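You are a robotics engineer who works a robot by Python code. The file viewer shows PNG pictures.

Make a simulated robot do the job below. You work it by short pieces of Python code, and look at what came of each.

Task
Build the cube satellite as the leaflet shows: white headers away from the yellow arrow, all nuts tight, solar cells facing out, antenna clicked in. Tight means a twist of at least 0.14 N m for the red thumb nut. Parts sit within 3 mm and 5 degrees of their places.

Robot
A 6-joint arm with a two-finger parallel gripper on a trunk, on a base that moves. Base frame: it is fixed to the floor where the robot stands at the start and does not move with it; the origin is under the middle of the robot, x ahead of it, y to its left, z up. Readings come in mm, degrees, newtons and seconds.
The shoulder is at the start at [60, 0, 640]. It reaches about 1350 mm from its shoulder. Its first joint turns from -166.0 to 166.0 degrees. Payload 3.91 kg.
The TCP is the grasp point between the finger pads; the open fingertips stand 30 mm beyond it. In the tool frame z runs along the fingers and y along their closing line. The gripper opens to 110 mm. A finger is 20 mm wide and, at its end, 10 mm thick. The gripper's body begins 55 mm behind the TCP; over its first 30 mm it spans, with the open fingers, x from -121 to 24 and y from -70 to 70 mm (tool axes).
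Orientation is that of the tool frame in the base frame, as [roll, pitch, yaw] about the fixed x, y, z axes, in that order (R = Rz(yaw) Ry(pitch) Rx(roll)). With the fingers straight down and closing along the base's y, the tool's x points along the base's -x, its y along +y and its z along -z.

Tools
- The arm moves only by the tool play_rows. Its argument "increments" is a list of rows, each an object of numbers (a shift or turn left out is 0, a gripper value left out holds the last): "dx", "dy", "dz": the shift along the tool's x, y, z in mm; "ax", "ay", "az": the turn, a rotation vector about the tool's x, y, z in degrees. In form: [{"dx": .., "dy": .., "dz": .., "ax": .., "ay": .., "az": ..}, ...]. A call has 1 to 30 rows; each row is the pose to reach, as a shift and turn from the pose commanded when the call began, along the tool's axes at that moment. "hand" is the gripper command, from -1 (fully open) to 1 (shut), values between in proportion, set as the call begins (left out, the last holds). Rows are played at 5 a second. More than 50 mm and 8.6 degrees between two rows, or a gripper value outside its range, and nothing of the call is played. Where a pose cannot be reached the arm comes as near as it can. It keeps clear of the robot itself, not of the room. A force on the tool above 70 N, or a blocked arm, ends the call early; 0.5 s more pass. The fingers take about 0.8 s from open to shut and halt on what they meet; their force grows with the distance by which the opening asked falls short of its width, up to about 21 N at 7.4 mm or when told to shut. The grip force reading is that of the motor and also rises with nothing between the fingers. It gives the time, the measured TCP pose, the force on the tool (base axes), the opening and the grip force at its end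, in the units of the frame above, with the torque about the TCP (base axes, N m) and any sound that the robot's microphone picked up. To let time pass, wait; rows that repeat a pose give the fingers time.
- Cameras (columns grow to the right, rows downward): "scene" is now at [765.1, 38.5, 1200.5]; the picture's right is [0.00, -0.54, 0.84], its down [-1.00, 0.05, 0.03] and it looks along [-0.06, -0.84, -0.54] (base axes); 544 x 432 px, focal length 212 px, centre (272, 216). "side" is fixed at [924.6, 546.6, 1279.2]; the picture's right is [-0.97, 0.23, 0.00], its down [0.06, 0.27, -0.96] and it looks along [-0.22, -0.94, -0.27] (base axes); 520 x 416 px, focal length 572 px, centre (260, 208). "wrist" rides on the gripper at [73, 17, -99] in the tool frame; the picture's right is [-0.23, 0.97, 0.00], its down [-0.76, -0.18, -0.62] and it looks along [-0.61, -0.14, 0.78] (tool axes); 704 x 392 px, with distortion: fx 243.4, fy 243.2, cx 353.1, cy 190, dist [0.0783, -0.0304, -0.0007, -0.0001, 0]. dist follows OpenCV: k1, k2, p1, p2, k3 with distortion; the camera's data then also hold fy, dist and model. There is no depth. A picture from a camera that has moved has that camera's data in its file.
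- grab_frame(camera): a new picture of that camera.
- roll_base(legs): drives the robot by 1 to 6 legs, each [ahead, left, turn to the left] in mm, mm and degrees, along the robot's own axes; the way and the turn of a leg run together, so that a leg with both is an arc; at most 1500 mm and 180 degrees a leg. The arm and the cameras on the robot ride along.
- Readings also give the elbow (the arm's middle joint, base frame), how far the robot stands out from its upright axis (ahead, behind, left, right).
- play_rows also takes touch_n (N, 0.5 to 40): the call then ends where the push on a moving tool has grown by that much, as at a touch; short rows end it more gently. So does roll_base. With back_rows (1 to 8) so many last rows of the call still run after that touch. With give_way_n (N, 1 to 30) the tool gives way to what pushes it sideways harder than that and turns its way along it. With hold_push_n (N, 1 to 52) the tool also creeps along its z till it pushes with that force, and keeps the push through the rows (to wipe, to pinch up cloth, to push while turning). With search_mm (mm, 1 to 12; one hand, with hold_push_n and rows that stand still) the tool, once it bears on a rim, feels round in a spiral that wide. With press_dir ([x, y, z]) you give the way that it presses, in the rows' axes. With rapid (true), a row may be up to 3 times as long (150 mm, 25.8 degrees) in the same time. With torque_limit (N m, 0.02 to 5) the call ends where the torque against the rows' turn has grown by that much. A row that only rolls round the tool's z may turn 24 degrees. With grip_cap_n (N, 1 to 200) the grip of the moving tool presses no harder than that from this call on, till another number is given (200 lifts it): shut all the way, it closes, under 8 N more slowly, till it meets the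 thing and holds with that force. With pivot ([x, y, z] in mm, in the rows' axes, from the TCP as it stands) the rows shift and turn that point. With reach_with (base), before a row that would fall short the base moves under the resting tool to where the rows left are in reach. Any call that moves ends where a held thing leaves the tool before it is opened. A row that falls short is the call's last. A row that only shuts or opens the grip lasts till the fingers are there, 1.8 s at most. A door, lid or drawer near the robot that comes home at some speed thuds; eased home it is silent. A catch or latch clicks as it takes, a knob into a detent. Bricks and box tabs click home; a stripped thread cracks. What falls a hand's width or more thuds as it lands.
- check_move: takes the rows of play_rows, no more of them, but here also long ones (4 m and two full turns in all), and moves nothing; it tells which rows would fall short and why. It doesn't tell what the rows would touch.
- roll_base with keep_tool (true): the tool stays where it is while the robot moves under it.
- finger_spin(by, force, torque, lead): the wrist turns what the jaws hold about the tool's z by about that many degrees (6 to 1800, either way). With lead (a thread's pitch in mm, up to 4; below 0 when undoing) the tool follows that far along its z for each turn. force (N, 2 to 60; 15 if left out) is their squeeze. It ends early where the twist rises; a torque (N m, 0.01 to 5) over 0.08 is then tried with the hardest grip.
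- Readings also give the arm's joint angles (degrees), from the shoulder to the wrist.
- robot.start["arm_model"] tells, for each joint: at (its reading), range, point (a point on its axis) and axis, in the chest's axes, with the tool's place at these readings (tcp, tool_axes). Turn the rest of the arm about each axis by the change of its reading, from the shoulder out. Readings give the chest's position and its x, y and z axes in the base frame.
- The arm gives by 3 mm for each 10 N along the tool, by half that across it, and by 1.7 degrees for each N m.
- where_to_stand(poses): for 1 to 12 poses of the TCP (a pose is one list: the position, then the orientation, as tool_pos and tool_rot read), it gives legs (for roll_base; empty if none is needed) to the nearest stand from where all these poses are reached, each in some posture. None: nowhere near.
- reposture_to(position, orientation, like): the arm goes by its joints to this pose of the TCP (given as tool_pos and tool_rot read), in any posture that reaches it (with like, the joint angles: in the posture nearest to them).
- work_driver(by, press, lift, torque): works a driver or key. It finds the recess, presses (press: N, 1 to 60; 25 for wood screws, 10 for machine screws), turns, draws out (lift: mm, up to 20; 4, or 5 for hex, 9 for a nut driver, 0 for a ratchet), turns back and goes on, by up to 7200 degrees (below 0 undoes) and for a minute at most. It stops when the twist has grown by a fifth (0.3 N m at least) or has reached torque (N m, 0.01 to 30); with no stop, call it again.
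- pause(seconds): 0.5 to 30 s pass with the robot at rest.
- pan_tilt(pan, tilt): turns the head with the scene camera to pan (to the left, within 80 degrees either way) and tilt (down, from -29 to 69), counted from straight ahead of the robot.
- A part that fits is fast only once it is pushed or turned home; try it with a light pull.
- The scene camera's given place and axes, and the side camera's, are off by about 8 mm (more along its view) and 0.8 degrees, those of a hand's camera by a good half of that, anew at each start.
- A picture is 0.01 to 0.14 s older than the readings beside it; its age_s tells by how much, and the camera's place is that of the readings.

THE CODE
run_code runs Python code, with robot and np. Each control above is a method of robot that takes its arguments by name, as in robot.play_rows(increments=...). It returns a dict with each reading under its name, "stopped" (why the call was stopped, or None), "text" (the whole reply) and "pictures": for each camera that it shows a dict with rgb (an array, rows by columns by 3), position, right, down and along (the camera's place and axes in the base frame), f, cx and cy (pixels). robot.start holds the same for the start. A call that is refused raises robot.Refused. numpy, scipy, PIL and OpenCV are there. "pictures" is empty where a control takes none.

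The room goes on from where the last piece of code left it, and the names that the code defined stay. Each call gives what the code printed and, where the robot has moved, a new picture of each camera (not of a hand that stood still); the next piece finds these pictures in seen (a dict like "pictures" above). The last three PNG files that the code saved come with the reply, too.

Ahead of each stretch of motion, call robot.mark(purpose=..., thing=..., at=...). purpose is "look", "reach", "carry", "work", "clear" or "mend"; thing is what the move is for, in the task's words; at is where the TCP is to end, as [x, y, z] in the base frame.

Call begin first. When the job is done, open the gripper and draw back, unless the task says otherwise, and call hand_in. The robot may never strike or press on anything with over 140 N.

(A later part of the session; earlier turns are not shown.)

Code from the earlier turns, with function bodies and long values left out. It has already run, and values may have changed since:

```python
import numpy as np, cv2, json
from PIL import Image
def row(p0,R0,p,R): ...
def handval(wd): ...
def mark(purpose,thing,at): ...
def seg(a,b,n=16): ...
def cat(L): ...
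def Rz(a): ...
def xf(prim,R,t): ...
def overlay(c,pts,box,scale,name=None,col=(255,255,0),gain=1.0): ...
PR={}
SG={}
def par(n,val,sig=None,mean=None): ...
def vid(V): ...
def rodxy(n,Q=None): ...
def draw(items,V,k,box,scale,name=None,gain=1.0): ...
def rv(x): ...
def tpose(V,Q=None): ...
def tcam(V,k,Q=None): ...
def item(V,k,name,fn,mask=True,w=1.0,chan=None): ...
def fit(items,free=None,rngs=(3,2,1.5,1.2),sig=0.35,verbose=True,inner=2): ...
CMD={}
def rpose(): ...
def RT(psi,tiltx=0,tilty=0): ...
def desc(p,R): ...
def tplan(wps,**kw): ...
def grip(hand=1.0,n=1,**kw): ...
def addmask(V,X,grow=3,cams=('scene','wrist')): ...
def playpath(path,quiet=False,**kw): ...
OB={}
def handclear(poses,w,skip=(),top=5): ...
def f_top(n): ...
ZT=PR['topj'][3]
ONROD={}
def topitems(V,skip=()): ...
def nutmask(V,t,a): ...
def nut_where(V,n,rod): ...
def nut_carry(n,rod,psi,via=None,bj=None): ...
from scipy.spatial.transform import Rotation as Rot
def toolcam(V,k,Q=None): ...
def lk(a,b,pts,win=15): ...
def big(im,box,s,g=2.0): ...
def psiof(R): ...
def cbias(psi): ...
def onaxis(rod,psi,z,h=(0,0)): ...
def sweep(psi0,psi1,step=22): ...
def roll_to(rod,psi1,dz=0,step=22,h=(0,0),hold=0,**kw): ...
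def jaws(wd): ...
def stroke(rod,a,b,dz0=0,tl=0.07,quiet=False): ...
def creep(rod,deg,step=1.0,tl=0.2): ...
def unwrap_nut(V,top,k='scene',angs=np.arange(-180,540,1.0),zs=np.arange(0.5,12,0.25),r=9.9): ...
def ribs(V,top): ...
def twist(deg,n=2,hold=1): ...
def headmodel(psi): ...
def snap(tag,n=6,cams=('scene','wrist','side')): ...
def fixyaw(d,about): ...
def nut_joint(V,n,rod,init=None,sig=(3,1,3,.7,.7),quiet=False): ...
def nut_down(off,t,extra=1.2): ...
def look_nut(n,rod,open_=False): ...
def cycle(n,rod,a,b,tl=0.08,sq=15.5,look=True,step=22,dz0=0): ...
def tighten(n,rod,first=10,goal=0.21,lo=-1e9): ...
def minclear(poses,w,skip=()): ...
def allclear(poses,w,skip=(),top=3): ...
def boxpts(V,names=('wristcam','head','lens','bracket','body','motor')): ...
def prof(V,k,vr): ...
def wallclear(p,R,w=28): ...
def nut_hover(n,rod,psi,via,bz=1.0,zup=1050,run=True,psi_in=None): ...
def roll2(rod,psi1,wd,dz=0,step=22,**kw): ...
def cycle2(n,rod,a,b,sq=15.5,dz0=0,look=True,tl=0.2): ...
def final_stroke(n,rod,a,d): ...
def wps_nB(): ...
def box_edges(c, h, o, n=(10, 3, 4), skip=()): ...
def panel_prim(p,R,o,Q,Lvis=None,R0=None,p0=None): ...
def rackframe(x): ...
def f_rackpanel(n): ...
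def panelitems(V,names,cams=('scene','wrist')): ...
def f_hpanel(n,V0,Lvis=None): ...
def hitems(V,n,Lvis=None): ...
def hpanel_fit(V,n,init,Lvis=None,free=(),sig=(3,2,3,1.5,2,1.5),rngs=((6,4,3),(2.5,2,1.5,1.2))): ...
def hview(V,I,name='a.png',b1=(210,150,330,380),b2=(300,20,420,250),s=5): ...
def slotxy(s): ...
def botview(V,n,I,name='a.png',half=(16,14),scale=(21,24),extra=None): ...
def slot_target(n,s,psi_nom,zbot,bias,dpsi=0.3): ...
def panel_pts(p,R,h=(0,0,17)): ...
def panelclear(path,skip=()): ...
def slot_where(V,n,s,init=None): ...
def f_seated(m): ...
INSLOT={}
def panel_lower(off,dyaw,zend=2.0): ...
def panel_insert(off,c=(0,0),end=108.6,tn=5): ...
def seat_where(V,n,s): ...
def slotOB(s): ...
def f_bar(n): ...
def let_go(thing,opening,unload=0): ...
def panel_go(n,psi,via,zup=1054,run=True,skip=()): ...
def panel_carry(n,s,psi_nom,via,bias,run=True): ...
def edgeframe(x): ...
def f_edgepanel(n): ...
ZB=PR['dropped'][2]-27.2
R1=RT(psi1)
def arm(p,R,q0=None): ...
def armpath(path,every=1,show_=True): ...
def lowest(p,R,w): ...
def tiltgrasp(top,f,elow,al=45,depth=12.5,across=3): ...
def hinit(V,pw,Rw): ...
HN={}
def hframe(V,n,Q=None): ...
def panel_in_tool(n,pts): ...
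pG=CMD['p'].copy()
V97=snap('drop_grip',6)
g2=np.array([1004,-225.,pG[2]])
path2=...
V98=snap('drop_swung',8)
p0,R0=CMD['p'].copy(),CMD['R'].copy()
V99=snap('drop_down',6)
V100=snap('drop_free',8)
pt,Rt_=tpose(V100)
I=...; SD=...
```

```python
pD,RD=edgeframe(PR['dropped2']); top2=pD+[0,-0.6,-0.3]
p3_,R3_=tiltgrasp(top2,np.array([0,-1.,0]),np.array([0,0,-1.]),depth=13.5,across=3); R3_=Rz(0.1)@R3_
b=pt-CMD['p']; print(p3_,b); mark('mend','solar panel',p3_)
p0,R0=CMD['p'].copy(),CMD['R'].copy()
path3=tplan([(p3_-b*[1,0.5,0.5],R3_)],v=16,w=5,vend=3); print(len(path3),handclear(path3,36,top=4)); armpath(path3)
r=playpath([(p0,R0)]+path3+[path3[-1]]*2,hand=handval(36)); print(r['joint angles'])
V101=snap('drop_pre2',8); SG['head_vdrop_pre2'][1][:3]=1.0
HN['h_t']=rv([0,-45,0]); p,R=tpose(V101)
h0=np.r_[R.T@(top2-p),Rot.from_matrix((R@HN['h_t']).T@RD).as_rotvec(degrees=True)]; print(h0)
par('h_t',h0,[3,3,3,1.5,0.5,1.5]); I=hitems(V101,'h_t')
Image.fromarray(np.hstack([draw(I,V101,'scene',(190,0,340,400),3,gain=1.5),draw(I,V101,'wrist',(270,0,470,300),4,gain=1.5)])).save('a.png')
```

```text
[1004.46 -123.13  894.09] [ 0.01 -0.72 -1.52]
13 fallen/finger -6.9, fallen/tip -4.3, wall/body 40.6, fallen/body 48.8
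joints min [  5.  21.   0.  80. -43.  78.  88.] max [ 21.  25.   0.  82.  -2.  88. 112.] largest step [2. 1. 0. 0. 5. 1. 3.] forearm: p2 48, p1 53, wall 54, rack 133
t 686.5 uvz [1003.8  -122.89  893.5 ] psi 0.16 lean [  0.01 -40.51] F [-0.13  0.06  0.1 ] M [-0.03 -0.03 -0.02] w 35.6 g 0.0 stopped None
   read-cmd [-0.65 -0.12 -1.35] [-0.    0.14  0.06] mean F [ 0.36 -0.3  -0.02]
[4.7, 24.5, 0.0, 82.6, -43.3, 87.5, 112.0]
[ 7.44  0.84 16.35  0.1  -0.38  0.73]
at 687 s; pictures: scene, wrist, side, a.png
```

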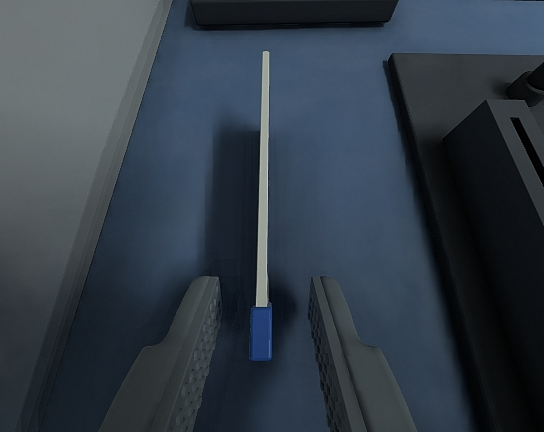

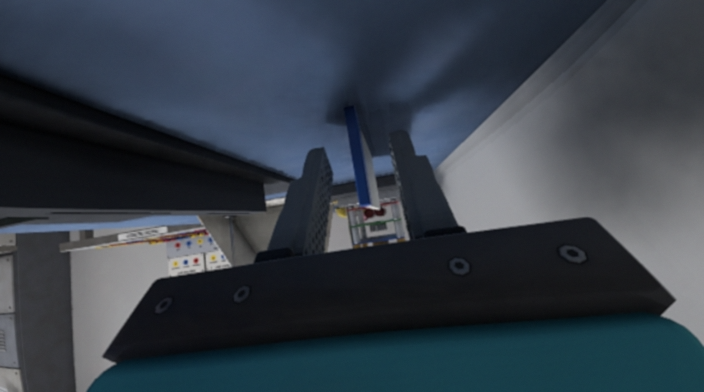

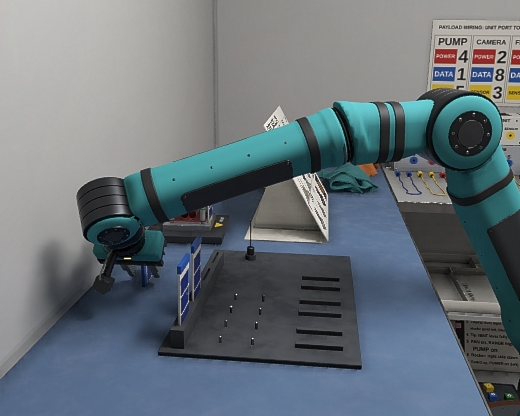

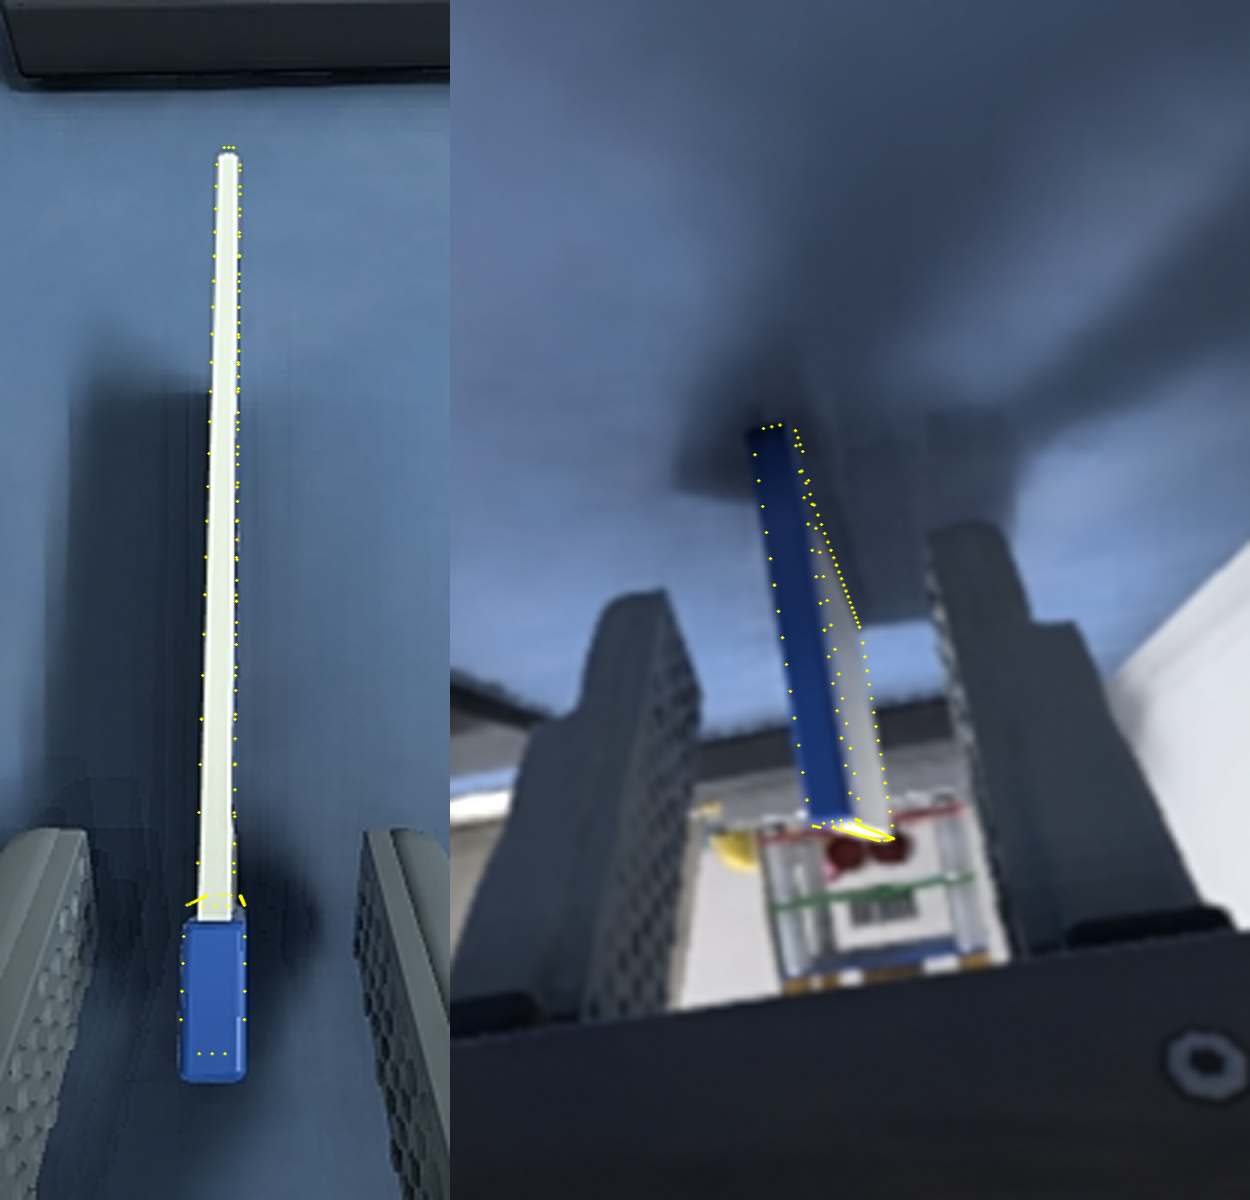

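```python
OB.pop('fallen')
fT=HN['h_t'][:,2]; h1=h0.copy(); h1[:3]-=2.2*fT; h1[1]=0.4
I=hpanel_fit(V101,'h_t',h1,sig=(3,3,3,1.5,0.7,1.5),rngs=((5,3),(2.5,2,1.5)))
Image.fromarray(np.hstack([draw(I,V101,'scene',(190,0,340,400),3,gain=1.5),draw(I,V101,'wrist',(270,0,470,300),4,gain=1.5)])).save('a.png')
def tipdepth(n):
    h=PR[n]; Rn=HN[n]@rv(h[3:6]); return np.round([(np.array(x)-h[:3])@Rn for x in ([0,0,29],[-10,0,29],[10,0,29])],1)
print('finger tip middle and corners in the panel frame',tipdepth('h_t'))
```

```text
edge fit: n 264 median |r| 0.48 px within .5 px 0.52
panel in hand [ 8.07  0.55 14.96 -0.15 -0.14  0.48] +- [0.04 0.03 0.06 0.02 0.05 0.06]
finger tip middle and corners in the panel frame [[ 4.3 -0.6 15.6]
 [-2.8 -0.6 22.7]
 [11.3 -0.7  8.5]]
at 687 s; pictures: a.png
```

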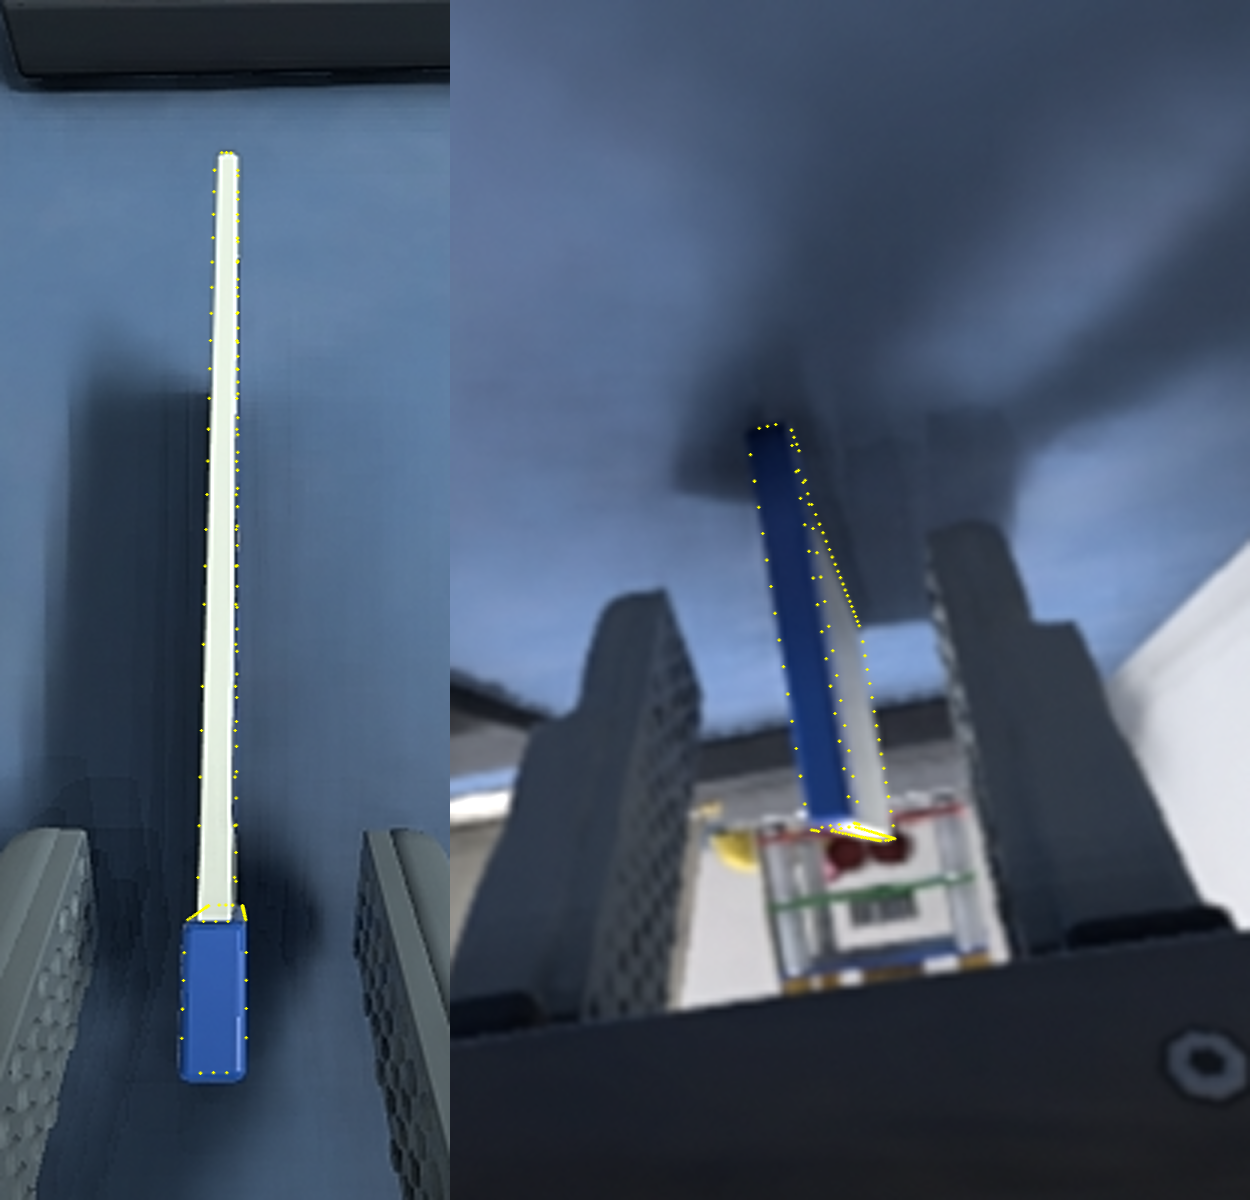

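```python
p0,R0=CMD['p'].copy(),CMD['R'].copy()
r=playpath([(p0+[0.2,2.2,0],R0),(p0+[0.3,4,0],R0)],quiet=True)
r=grip(1.0)
V102=snap('drop_grip2',8); SG['head_vdrop_grip2'][1][:3]=1.0
h1=PR['h_t'].copy(); h1[:3]+=4*fT; h1[1]=0.25
I=hpanel_fit(V102,'h_t',h1,sig=(2,1,2,1.5,0.5,1.5),rngs=((7,5,3),(2.5,2,1.5))); print(tipdepth('h_t'))
p0,R0=CMD['p'].copy(),CMD['R'].copy()
r=playpath([(p0+[0,0,d],R0) for d in (2,6,12,19,25,28,28)])
V103=snap('drop_lift2',8); I=hpanel_fit(V103,'h_t',PR['h_t'],sig=(2,1,2,1.5,1.5,1.5),rngs=((7,5,3),(2.5,2,1.5))); print(tipdepth('h_t'))
Image.fromarray(np.hstack([overlay(tcam(V102,'scene'),[],(190,0,340,400),3,gain=1.5),draw(I,V103,'scene',(190,0,340,400),3,gain=1.5),draw(I,V103,'wrist',(270,0,470,300),4,gain=1.5)])).save('a.png')
```

```text
t 688.3 uvz [1005.05 -117.91  894.5 ] psi 0.19 lean [ -0.02 -40.51] F [-0.28 -0.41  0.7 ] M [0.01 0.   0.01] w 5.4 g 21.0 stopped None
   read-cmd [ 0.3   0.86 -0.35] [-0.    0.21  0.09] mean F [-0.01 -0.52  0.23]
edge fit: n 111 median |r| 0.37 px within .5 px 0.59
panel in hand [ 5.13  0.33 18.62 -0.34 -0.2   0.79] +- [0.09 0.05 0.13 0.04 0.09 0.06]
[[ 3.7 -0.4 11. ]
 [-3.3 -0.4 18.1]
 [10.8 -0.5  3.9]]
t 689.9 uvz [1005.34 -119.4   921.7 ] psi 0.36 lean [  0.15 -40.37] F [ 0.   -0.32 -0.1 ] M [ 0.03 -0.01  0.01] w 5.4 g 21.1 stopped None
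   read-cmd [ 0.6  -0.62 -1.15] [0.2  0.14 0.26] mean F None
edge fit: n 113 median |r| 0.40 px within .5 px 0.60
panel in hand [ 5.11  0.45 18.96 -0.22 -0.29  1.12] +- [0.08 0.04 0.13 0.03 0.08 0.06]
[[ 3.5 -0.6 10.7]
 [-3.5 -0.5 17.8]
 [10.6 -0.7  3.6]]
at 690 s; pictures: scene, wrist, side, a.png
```

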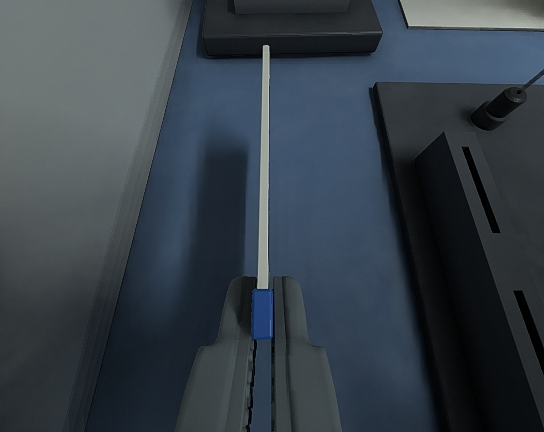

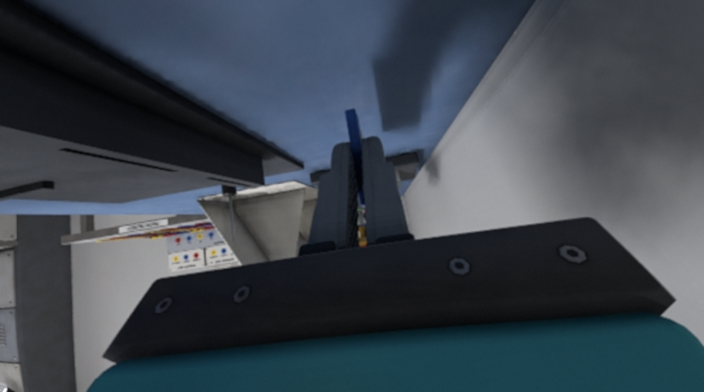

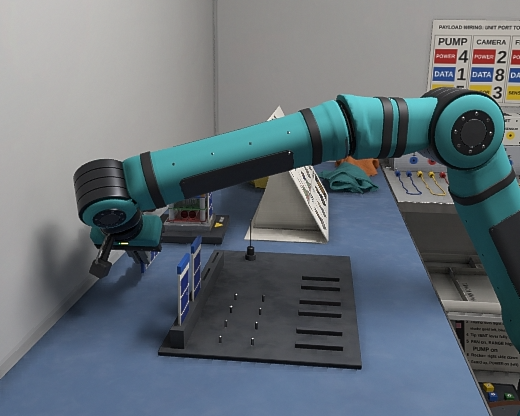

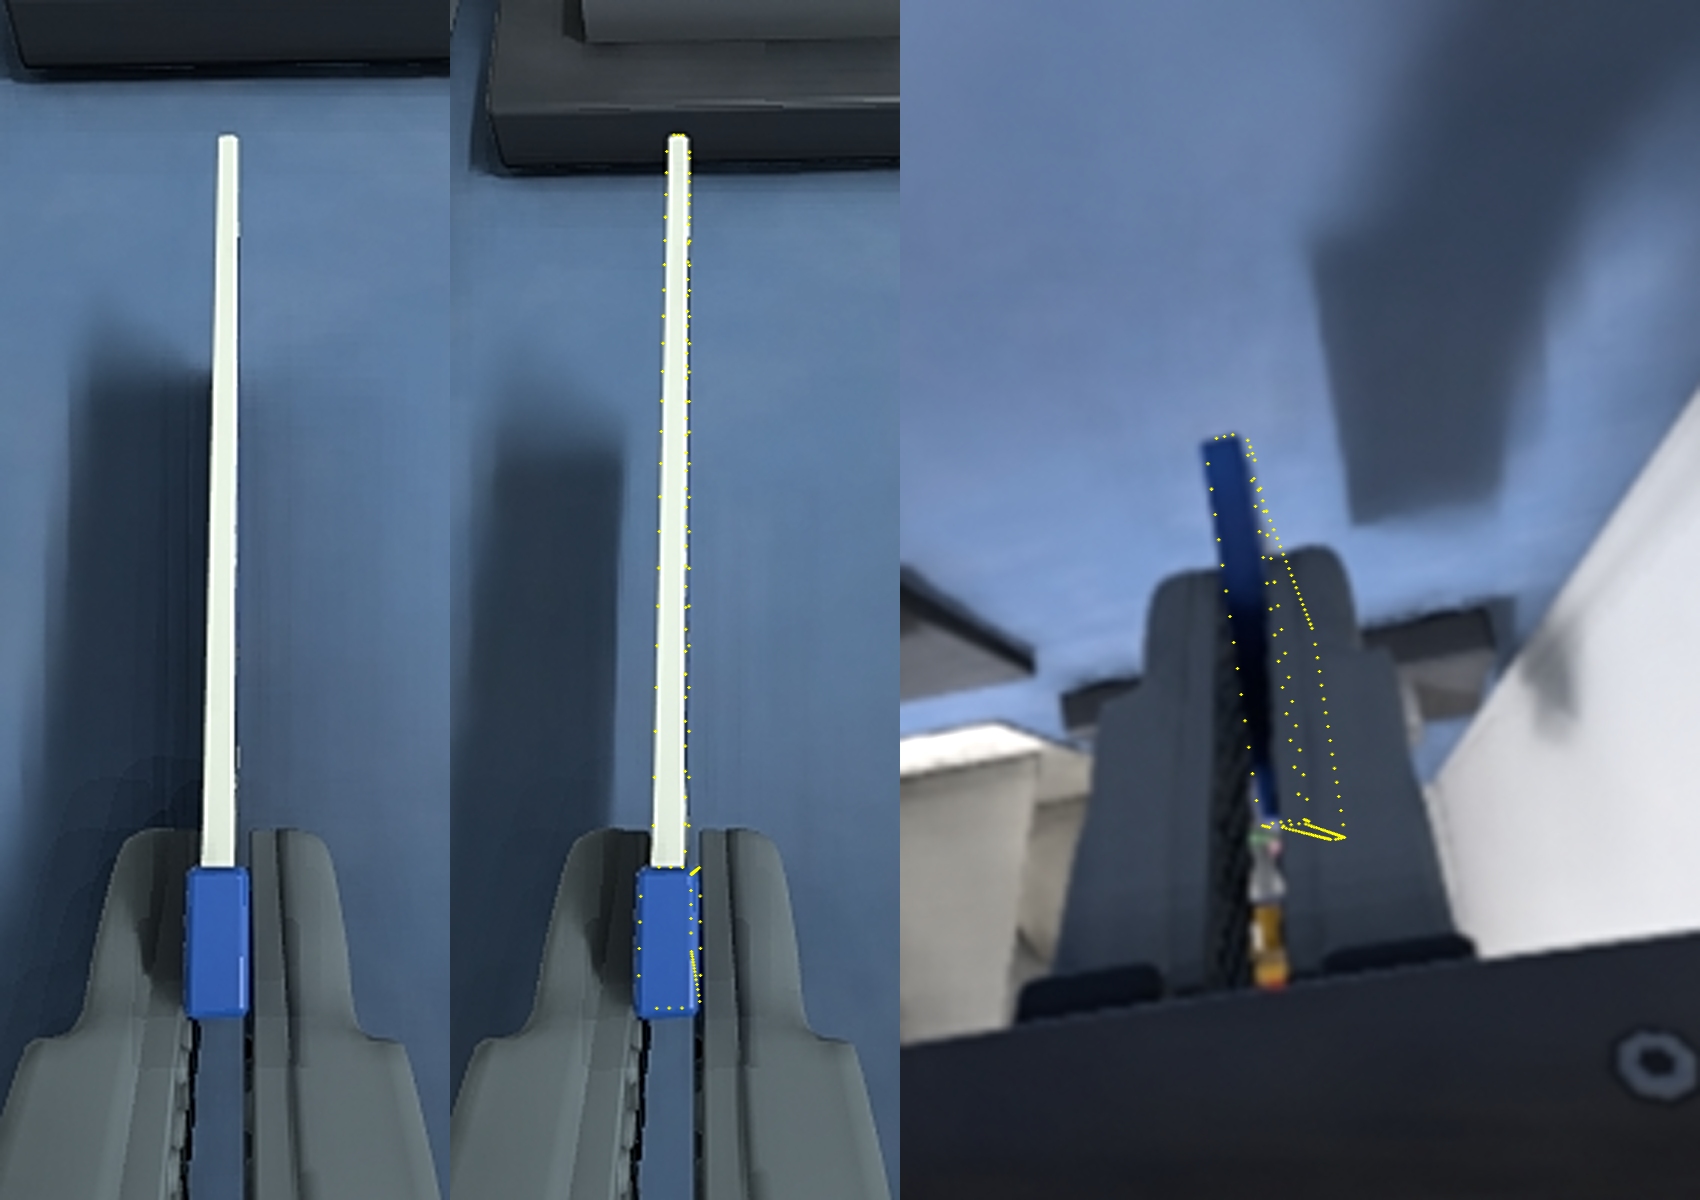

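```python
def panel_world(p,R,n):
    h=PR[n]; return p+R@h[:3], R@HN.get(n,np.eye(3))@rv(h[3:6])
def panelclear2(path,n,skip=()):
    best={}; low=1e9
    for p,R in path:
        pp,Rp=panel_world(p,R,n); low=min(low,min((pp+Rp@[x,0,z])[2] for x in(-27,27) for z in(0,120)))
        for on,X in OB.items():
            if on in skip: continue
            q=np.abs((X-pp)@Rp-[0,0,60])-[27,2,60]; d=(np.linalg.norm(np.maximum(q,0),axis=1)+np.minimum(q.max(1),0)).min(); best[on]=min(best.get(on,1e9),d)
    return ', '.join('%s %.1f'%x for x in sorted(best.items(),key=lambda x:x[1])[:5])+' lowest %.0f'%low
PR['h_t'][:]=[5.3,0.35,18.4,-0.2,-0.25,0.6]
k=np.radians(PR['topj'][2]); elB=np.array([np.sin(k),-np.cos(k),0]); fB=np.array([0,0,-1.]); RpB=np.c_[elB,np.cross(fB,elB),fB]; print('cells face',-RpB[:,1])
R5_=RpB@(HN['h_t']@rv([0,PR['h_t'][4],0])).T
def tool_for(top,R,n): return np.array(top)-R@PR[n][:3]
p5_=tool_for([*slotxy('back'),1000.5+120],R5_,'h_t')-[0.3,0.3,-0.6]
p0,R0=CMD['p'].copy(),CMD['R'].copy()
wps=[([985,-125,975],R0@rv([0,0,-15])),([962,-165,1020],R0@rv([0,0,-70])),([966,-235,1075],R0@rv([0,0,-130])),([1010,-335,1138],R5_@rv([0,0,6])),(p5_+[0,0,11],R5_),(p5_,R5_)]
path4=tplan(wps,v=22,w=6,acc=8,blend=10,vend=3); print(len(path4),handclear(path4,6,top=5),'| panel',panelclear2(path4,'h_t')); armpath(path4)
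print(np.round([[*p,wallclear(p,R)[0]] for p,R in path4[::3]+path4[-4:]]))
print(robot.check_move(increments=[row(CMD['p'],CMD['R'],p,R) for p,R in path4[:28]])['text'])
```

```text
cells face [1.   0.04 0.  ]
40 wall/body 12.7, wall/bracket 13.3, wall/head 15.2, p2/wristcam 30.2, wall/wrist 31.5 | panel nutBL 5.8, nutBR 5.9, rodBL 14.5, rodBR 14.8, topj 20.4 lowest 883
joints min [   4.   18.    0.   56.  -45.   89. -103.] max [ 26.  26.   0.  80. -43.  94. 109.] largest step [1. 1. 0. 2. 0. 1. 7.] forearm: wall 31, p2 74, p1 77, leaflet 158
[[1003. -119.  927.   38.]
 [ 985. -125.  974.   53.]
 [ 977. -138.  990.   33.]
 [ 970. -151. 1004.   19.]
 [ 963. -164. 1019.   15.]
 [ 963. -183. 1034.   11.]
 [ 964. -204. 1051.   11.]
 [ 965. -224. 1067.   16.]
 [ 974. -253. 1087.   24.]
 [ 991. -292. 1111.   34.]
 [1008. -330. 1135.   34.]
 [1023. -388. 1140.   20.]
 [1032. -425. 1140.   11.]
 [1033. -430. 1130.   10.]
 [1032. -425. 1140.   11.]
 [1033. -430. 1137.   10.]
 [1033. -430. 1132.   10.]
 [1033. -430. 1130.   10.]]
every row is in reach
at 690 s; pictures: scene, wrist, side
```

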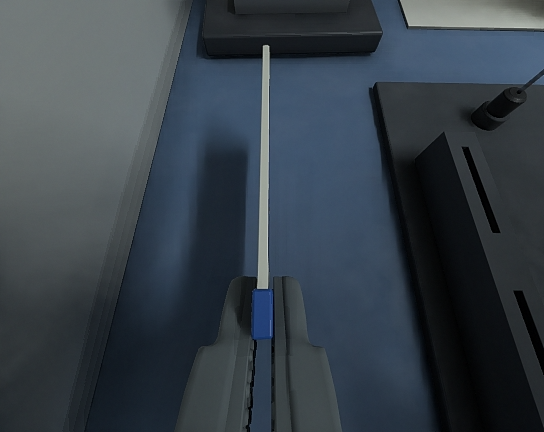

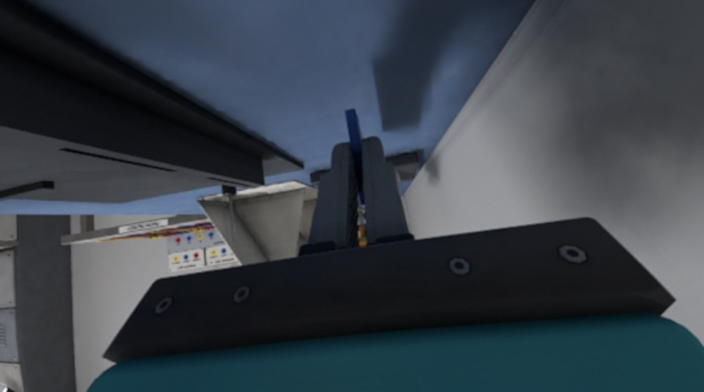

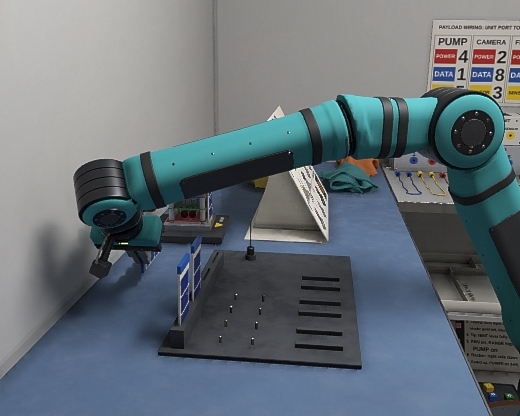

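```python
mark('carry','solar panel',p5_-[0,0,118])
wps=[([983,-125,975],R0@rv([0,0,-15])),([955,-165,1020],R0@rv([0,0,-70])),([960,-235,1075],R0@rv([0,0,-130])),([1012,-322,1138],R5_@rv([0,0,3]))]
path4=tplan(wps,v=22,w=6.5,acc=8,blend=10,vend=8); print(len(path4),handclear(path4,6,top=4),'| panel',panelclear2(path4,'h_t'))
r=playpath(path4)
V104=snap('drop_up',8); SG['head_vdrop_up'][1][:3]=1.0
I=hpanel_fit(V104,'h_t',PR['h_t'],sig=(2,1,2,1.5,1.5,1.5),rngs=((7,5,3),(2.5,2,1.5))); print(tipdepth('h_t'))
Image.fromarray(np.hstack([draw(I,V104,'scene',(190,0,340,400),3,gain=1.5),draw(I,V104,'wrist',(270,0,470,300),4,gain=1.5)])).save('a.png')
```

```text
31 wall/bracket 19.8, wall/head 21.5, p2/wristcam 27.8, wall/body 34.5 | panel nutBL 38.5, topj 39.7, wall 47.2, rodBL 47.8, nutFL 72.1 lowest 883
t 697.0 uvz [1010.99 -322.84 1137.1 ] psi -179.59 lean [  1.98 -40.61] F [ 0.07 -0.51 -0.7 ] M [-0.04  0.02  0.  ] w 5.4 g 20.9 stopped None
   read-cmd [-1.01 -0.84 -0.9 ] [ 0.06 -0.27 -0.03] mean F None
edge fit: n 74 median |r| 0.32 px within .5 px 0.61
panel in hand [ 5.72  0.16 17.41 -0.19  0.59  0.58] +- [0.09 0.05 0.12 0.05 0.09 0.09]
[[ 4.  -0.2 12.3]
 [-3.1 -0.2 19.3]
 [11.2 -0.3  5.3]]
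at 697 s; pictures: scene, wrist, side, a.png
```

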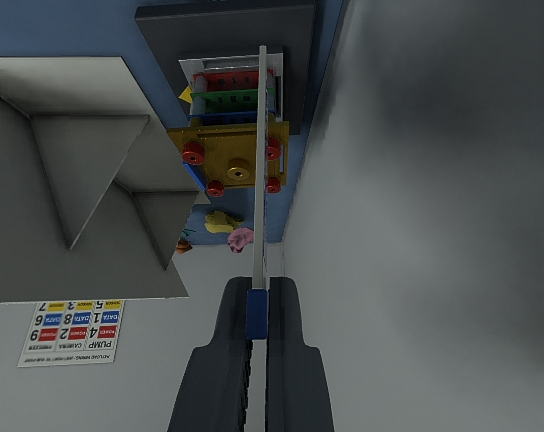

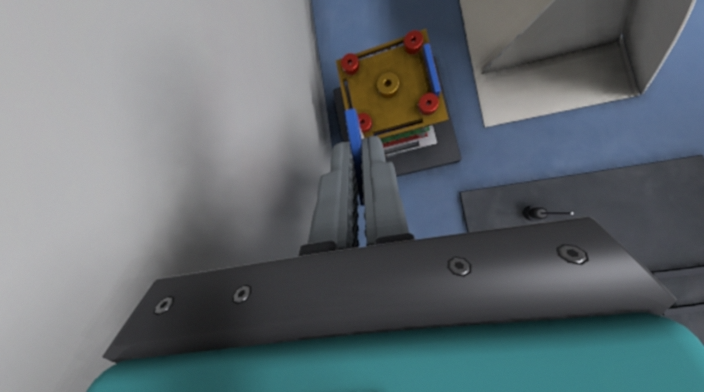

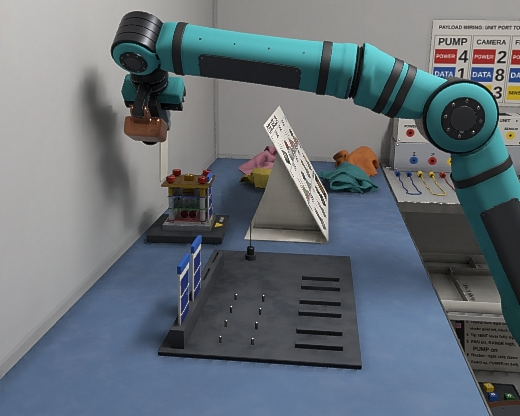

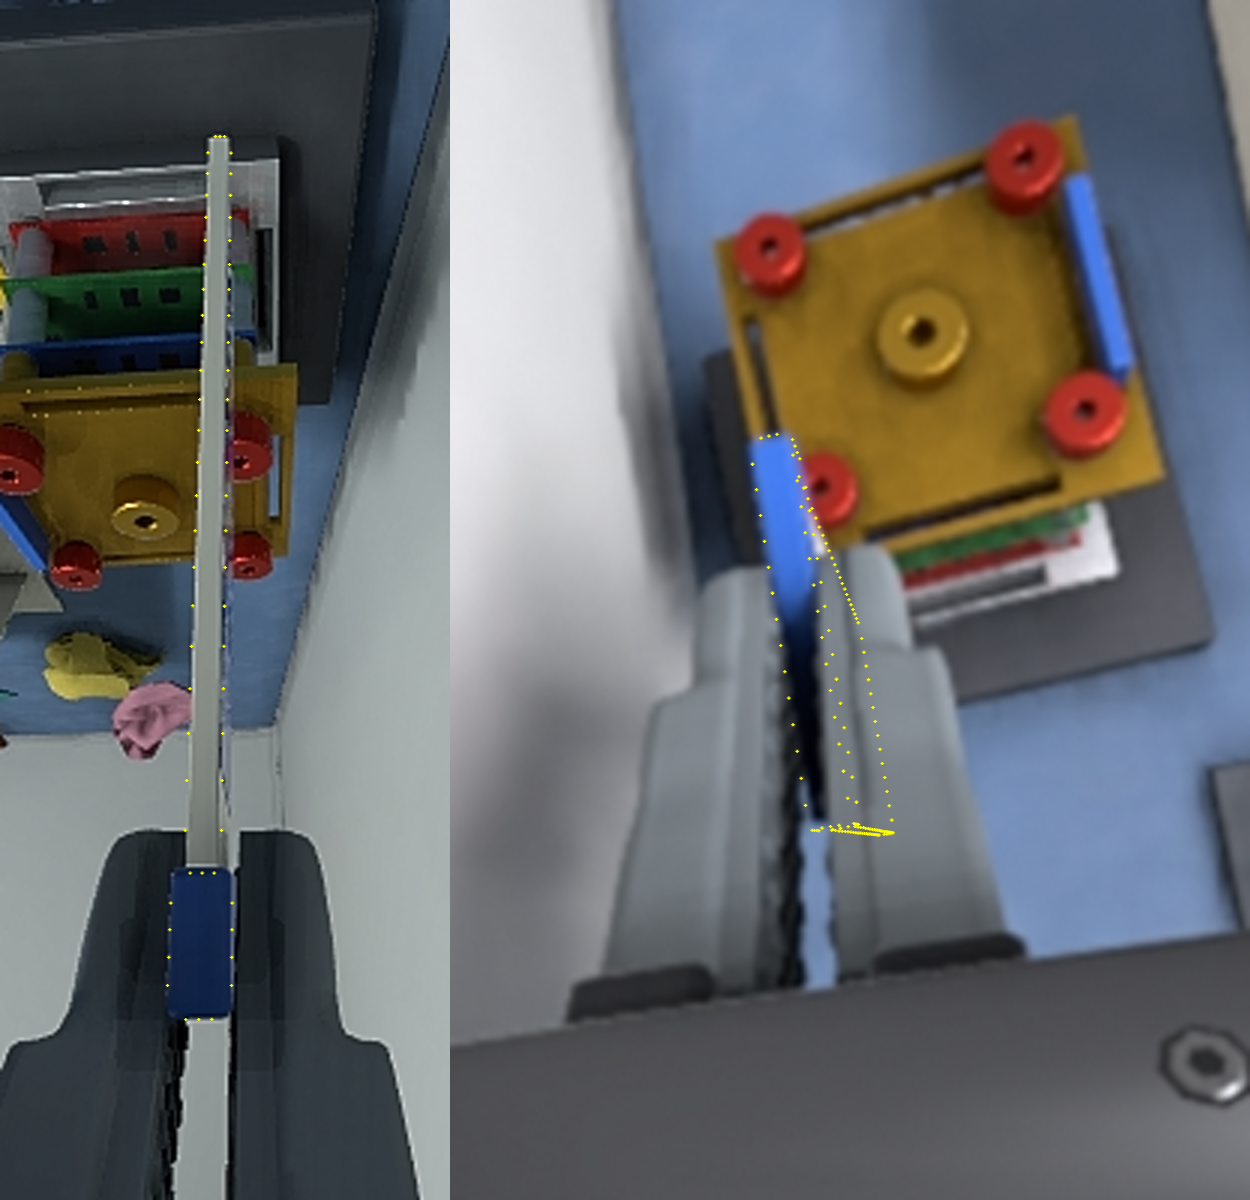

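```python
def slot_where(V,n,s,init=None,sig=(3,2,3,1.5,2,1.5),loose=False):
    if loose: SG['head_v'+vid(V)][1][:]=[1,1,1,.2,.2,.2]
    par(n,PR[n] if init is None else init,list(sig))
    for m in ONROD: nutmask(V,np.array([*rodxy(m),ONROD[m]]),np.array([0,0,-1.]))
    p,R=hframe(V,n); addmask(V,np.array([p+R@[x,y,z] for x in(-27,27) for y in(-3,3) for z in(0,min(120,p[2]-ZT))]),3)
    for m in INSLOT:
        c=slotxy(m); Rk=Rz(PR['topj'][2]+{'back':0,'left':90,'front':180,'right':270}[m]); addmask(V,np.array([[*c,ZT]+Rk@[x,y,z] for x in(-3.5,3.5) for y in(-28,28) for z in(0,INSLOT[m]-ZT)]),2)
    J=[item(V,k,'topj',f_top('topj')) for k in ['scene','wrist']]+[item(V,k,'held_nut'+m,f_seated(m)) for k in ['scene','wrist'] for m in ONROD]
    fr=['nz_'+vid(V),'head_v'+vid(V)]; fit(J,free=fr[:1],rngs=(5,3),verbose=False); fit(J,free=fr,rngs=(3,2),verbose=False)
    I=hitems(V,n); fit(I,free=[n],rngs=(5,3),verbose=False); I=hitems(V,n); fit(I+J,free=fr+[n],rngs=(2.5,2,1.5,1.2))
    p,R=hframe(V,n); b=p+R@[0,0,120]; off=b-[*slotxy(s),ZT]; pt,Rt_=tpose(V)
    dyaw=(psiof(R)-PR['topj'][2]+45)%90-45
    print('tool',desc(pt,Rt_),'seen-cmd',pt-CMD['p'],'nz',PR['nz_'+vid(V)],'head',PR['head_v'+vid(V)]); print('in hand',PR[n])
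    print('panel foot - slot',off,'top - slot',p-[*slotxy(s),ZT],'yaw %.2f'%dyaw,'lean',np.degrees(R[:2,2]))
    return off,dyaw,I+J
PR['pd'][2]=12.6; PD0=PR['pd'].copy()
off,dyaw,I=slot_where(V104,'h_t','back',init=[5.4,0.3,18.1,-0.2,-0.1,0.6],sig=(0.7,0.5,0.7,.5,.5,.7),loose=True)
bias=tpose(V104)[0]-CMD['p']
R5_=RpB@(HN['h_t']@rv([0,PR['h_t'][4]*0,0])).T
p5_=np.array([*slotxy('back'),1000.5])-R5_@(PR['h_t'][:3]+HN['h_t']@rv(PR['h_t'][3:]*[1,1,0])@[0,0,120])-bias
path=tplan([(p5_+[0,0,9],R5_),(p5_,R5_)],v=20,acc=8,blend=6,vend=3); print(len(path),handclear(path,6,top=3),'| panel',panelclear2(path,'h_t'))
r=playpath(path+[path[-1]]*2); print(r['stands out'])
V105=snap('drop_hover',8); PR['head_vdrop_hover']=PR['head_vdrop_up'].copy()
off,dyaw,I=slot_where(V105,'h_t','back',sig=(0.7,0.5,0.7,.5,.5,.7),loose=True)
Image.fromarray(np.hstack([draw(I,V105,'scene',(150,0,330,160),5,gain=1.7),draw(I,V105,'wrist',(310,80,470,240),5,gain=1.3)])).save('a.png')
```

```text
edge fit: n 567 median |r| 0.25 px within .5 px 0.75
tool [1011.97 -322.25 1137.32] psi -179.62 lean [  2.02 -45.19] seen-cmd [-0.03 -0.25 -0.68] nz [ 0.61  1.34 -0.31 -0.01 -0.07 -0.05] head [ 1.67  0.24  0.78 -0.05 -0.09  0.02]
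in hand [ 5.51  0.2  18.08 -0.09  0.24  0.37]
panel foot - slot [-16.87 106.54  27.85] top - slot [-21.89 107.46 147.75] yaw -2.54 lean [ 2.4  -0.44]
11 wall/body 12.4, wall/wrist 31.1, wall/flange 33.4 | panel nutBL 6.0, nutBR 6.5, rodBL 14.6, rodBR 15.6, topj 20.3 lowest 1001
t 699.7 uvz [1035.5  -429.37 1130.5 ] psi -177.60 lean [  1.7  -40.55] F [-0.32 -0.   -0.9 ] M [ 0.01 -0.02  0.01] w 5.4 g 21.8 stopped None
   read-cmd [ 1.7  -0.39  0.43] [-0.1  -0.   -0.16] mean F [ 0.27 -0.36 -0.53]
[871.0, 305.0, 305.0, 534.0]
edge fit: n 508 median |r| 0.19 px within .5 px 0.82
tool [1034.   -429.34 1129.15] psi -177.77 lean [  1.63 -45.05] seen-cmd [ 0.19 -0.36 -0.92] nz [-0.47  0.85 -1.29  0.03 -0.07 -0.09] head [ 2.18 -0.04  0.65 -0.24 -0.26 -0.25]
in hand [ 5.3   0.5  17.61 -0.67  0.62  2.6 ]
panel foot - slot [-1.23 -0.66 19.75] top - slot [ -0.01   0.86 139.74] yaw -2.93 lean [-0.59 -0.72]
at 700 s; pictures: scene, wrist, side, a.png
```

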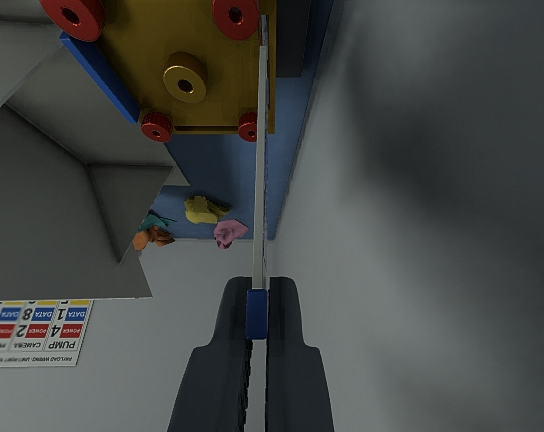

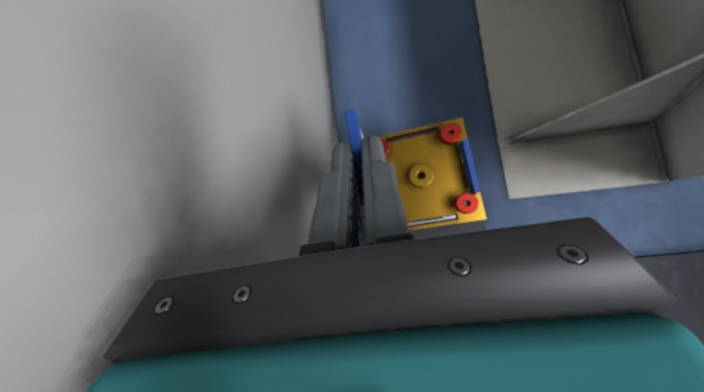

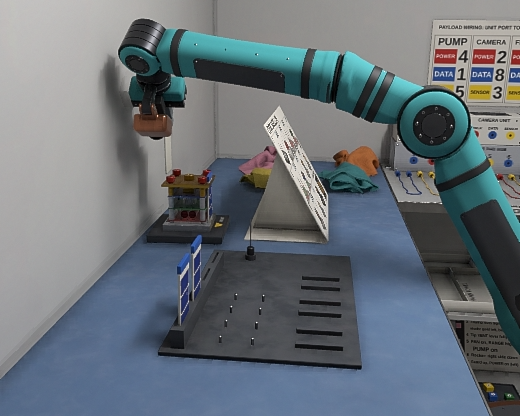

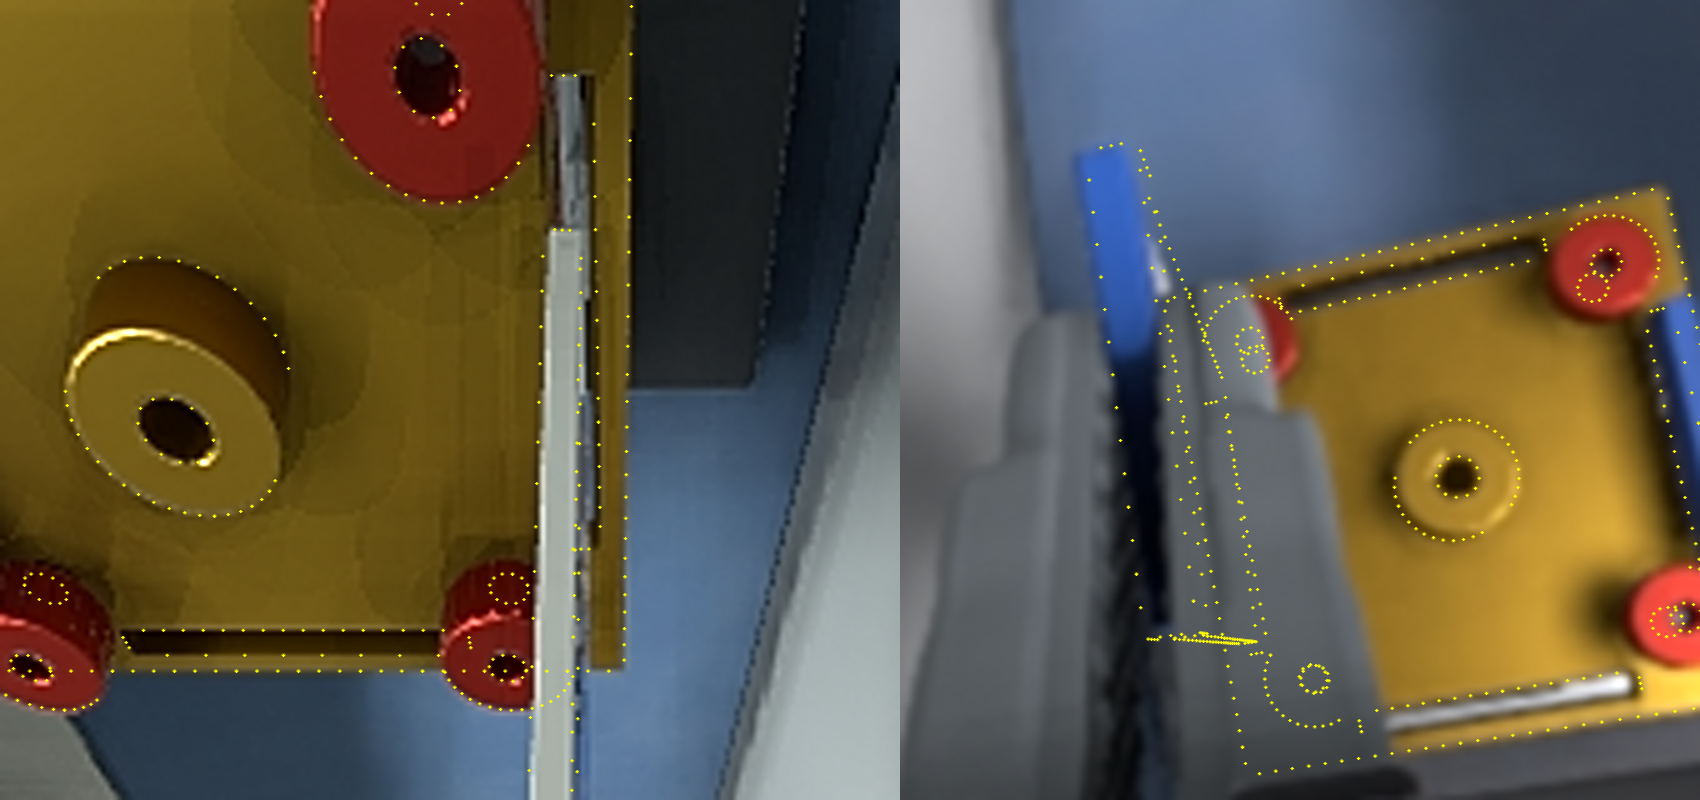

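```python
def f_tilted(n,k):
    def f(Q,o,V):
        p,R=hframe(V,n,Q); W,tb,hb,tp,L=Q['pd']; tp=1.7
        if k=='scene': E=[seg([-W,tp,20],[-W,tp,117],18),seg([-W,-tp,60],[-W,-tp,117],10),seg([-W,-1,119.6],[-W,1,119.6],5),seg([-W,-1.5,0],[-W,1.5,0],4),seg([-W,-1,hb],[-W,1,hb],4),seg([-W,tb,2],[-W,tb,11],4),seg([-W,-tb,2],[-W,-tb,11],4)]
        else: E=[seg([8,-tb,0.4],[25,-tb,0.4],8),seg([W,-1.5,0.3],[W,1.5,0.3],4),seg([14,tb,0.4],[25,tb,0.4],5)]
        return xf(cat(E),R,p)
    return f
_hitems0=hitems
def hitems(V,n,Lvis=None):
    if n=='h_t': return [item(V,k,'held'+n,f_tilted(n,k),mask=False) for k in('scene','wrist')]
    return _hitems0(V,n,Lvis)
for V in (V104,V105):
    off,dyaw,I=slot_where(V,'h_t','back',init=[5.5,0.2,18.1,-0.1,0.1,0.4],sig=(0.7,0.3,0.7,.15,.5,.05),loose=True)
Image.fromarray(np.hstack([draw(I,V105,'scene',(215,0,305,350),3,gain=1.7),draw(I,V105,'scene',(235,0,295,105),10,gain=1.7),draw(I,V105,'wrist',(320,90,400,195),10,gain=1.3)])).save('a.png')
```

```text
edge fit: n 520 median |r| 0.24 px within .5 px 0.77
tool [1011.96 -322.2  1137.28] psi -179.62 lean [  2.02 -45.2 ] seen-cmd [-21.84 106.78   7.2 ] nz [ 0.6   1.39 -0.35 -0.02 -0.06 -0.05] head [ 1.68  0.66  0.98  0.05 -0.09  0.05]
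in hand [ 5.65  0.05 18.01 -0.16  0.18  0.4 ]
panel foot - slot [-16.88 106.66  27.97] top - slot [-21.75 107.46 147.87] yaw -2.57 lean [ 2.33 -0.38]
edge fit: n 472 median |r| 0.17 px within .5 px 0.87
tool [1034.31 -429.23 1129.42] psi -177.73 lean [  1.62 -45.06] seen-cmd [ 0.51 -0.26 -0.66] nz [-0.16  0.96 -1.03  0.02 -0.01 -0.05] head [ 1.53 -0.13  0.74 -0.24 -0.19 -0.05]
in hand [ 5.31  0.64 17.93  0.    0.41  0.41]
panel foot - slot [ 0.25 -0.35 19.79] top - slot [  0.17   0.73 139.78] yaw -0.70 lean [ 0.04 -0.52]
at 700 s; pictures: a.png
```

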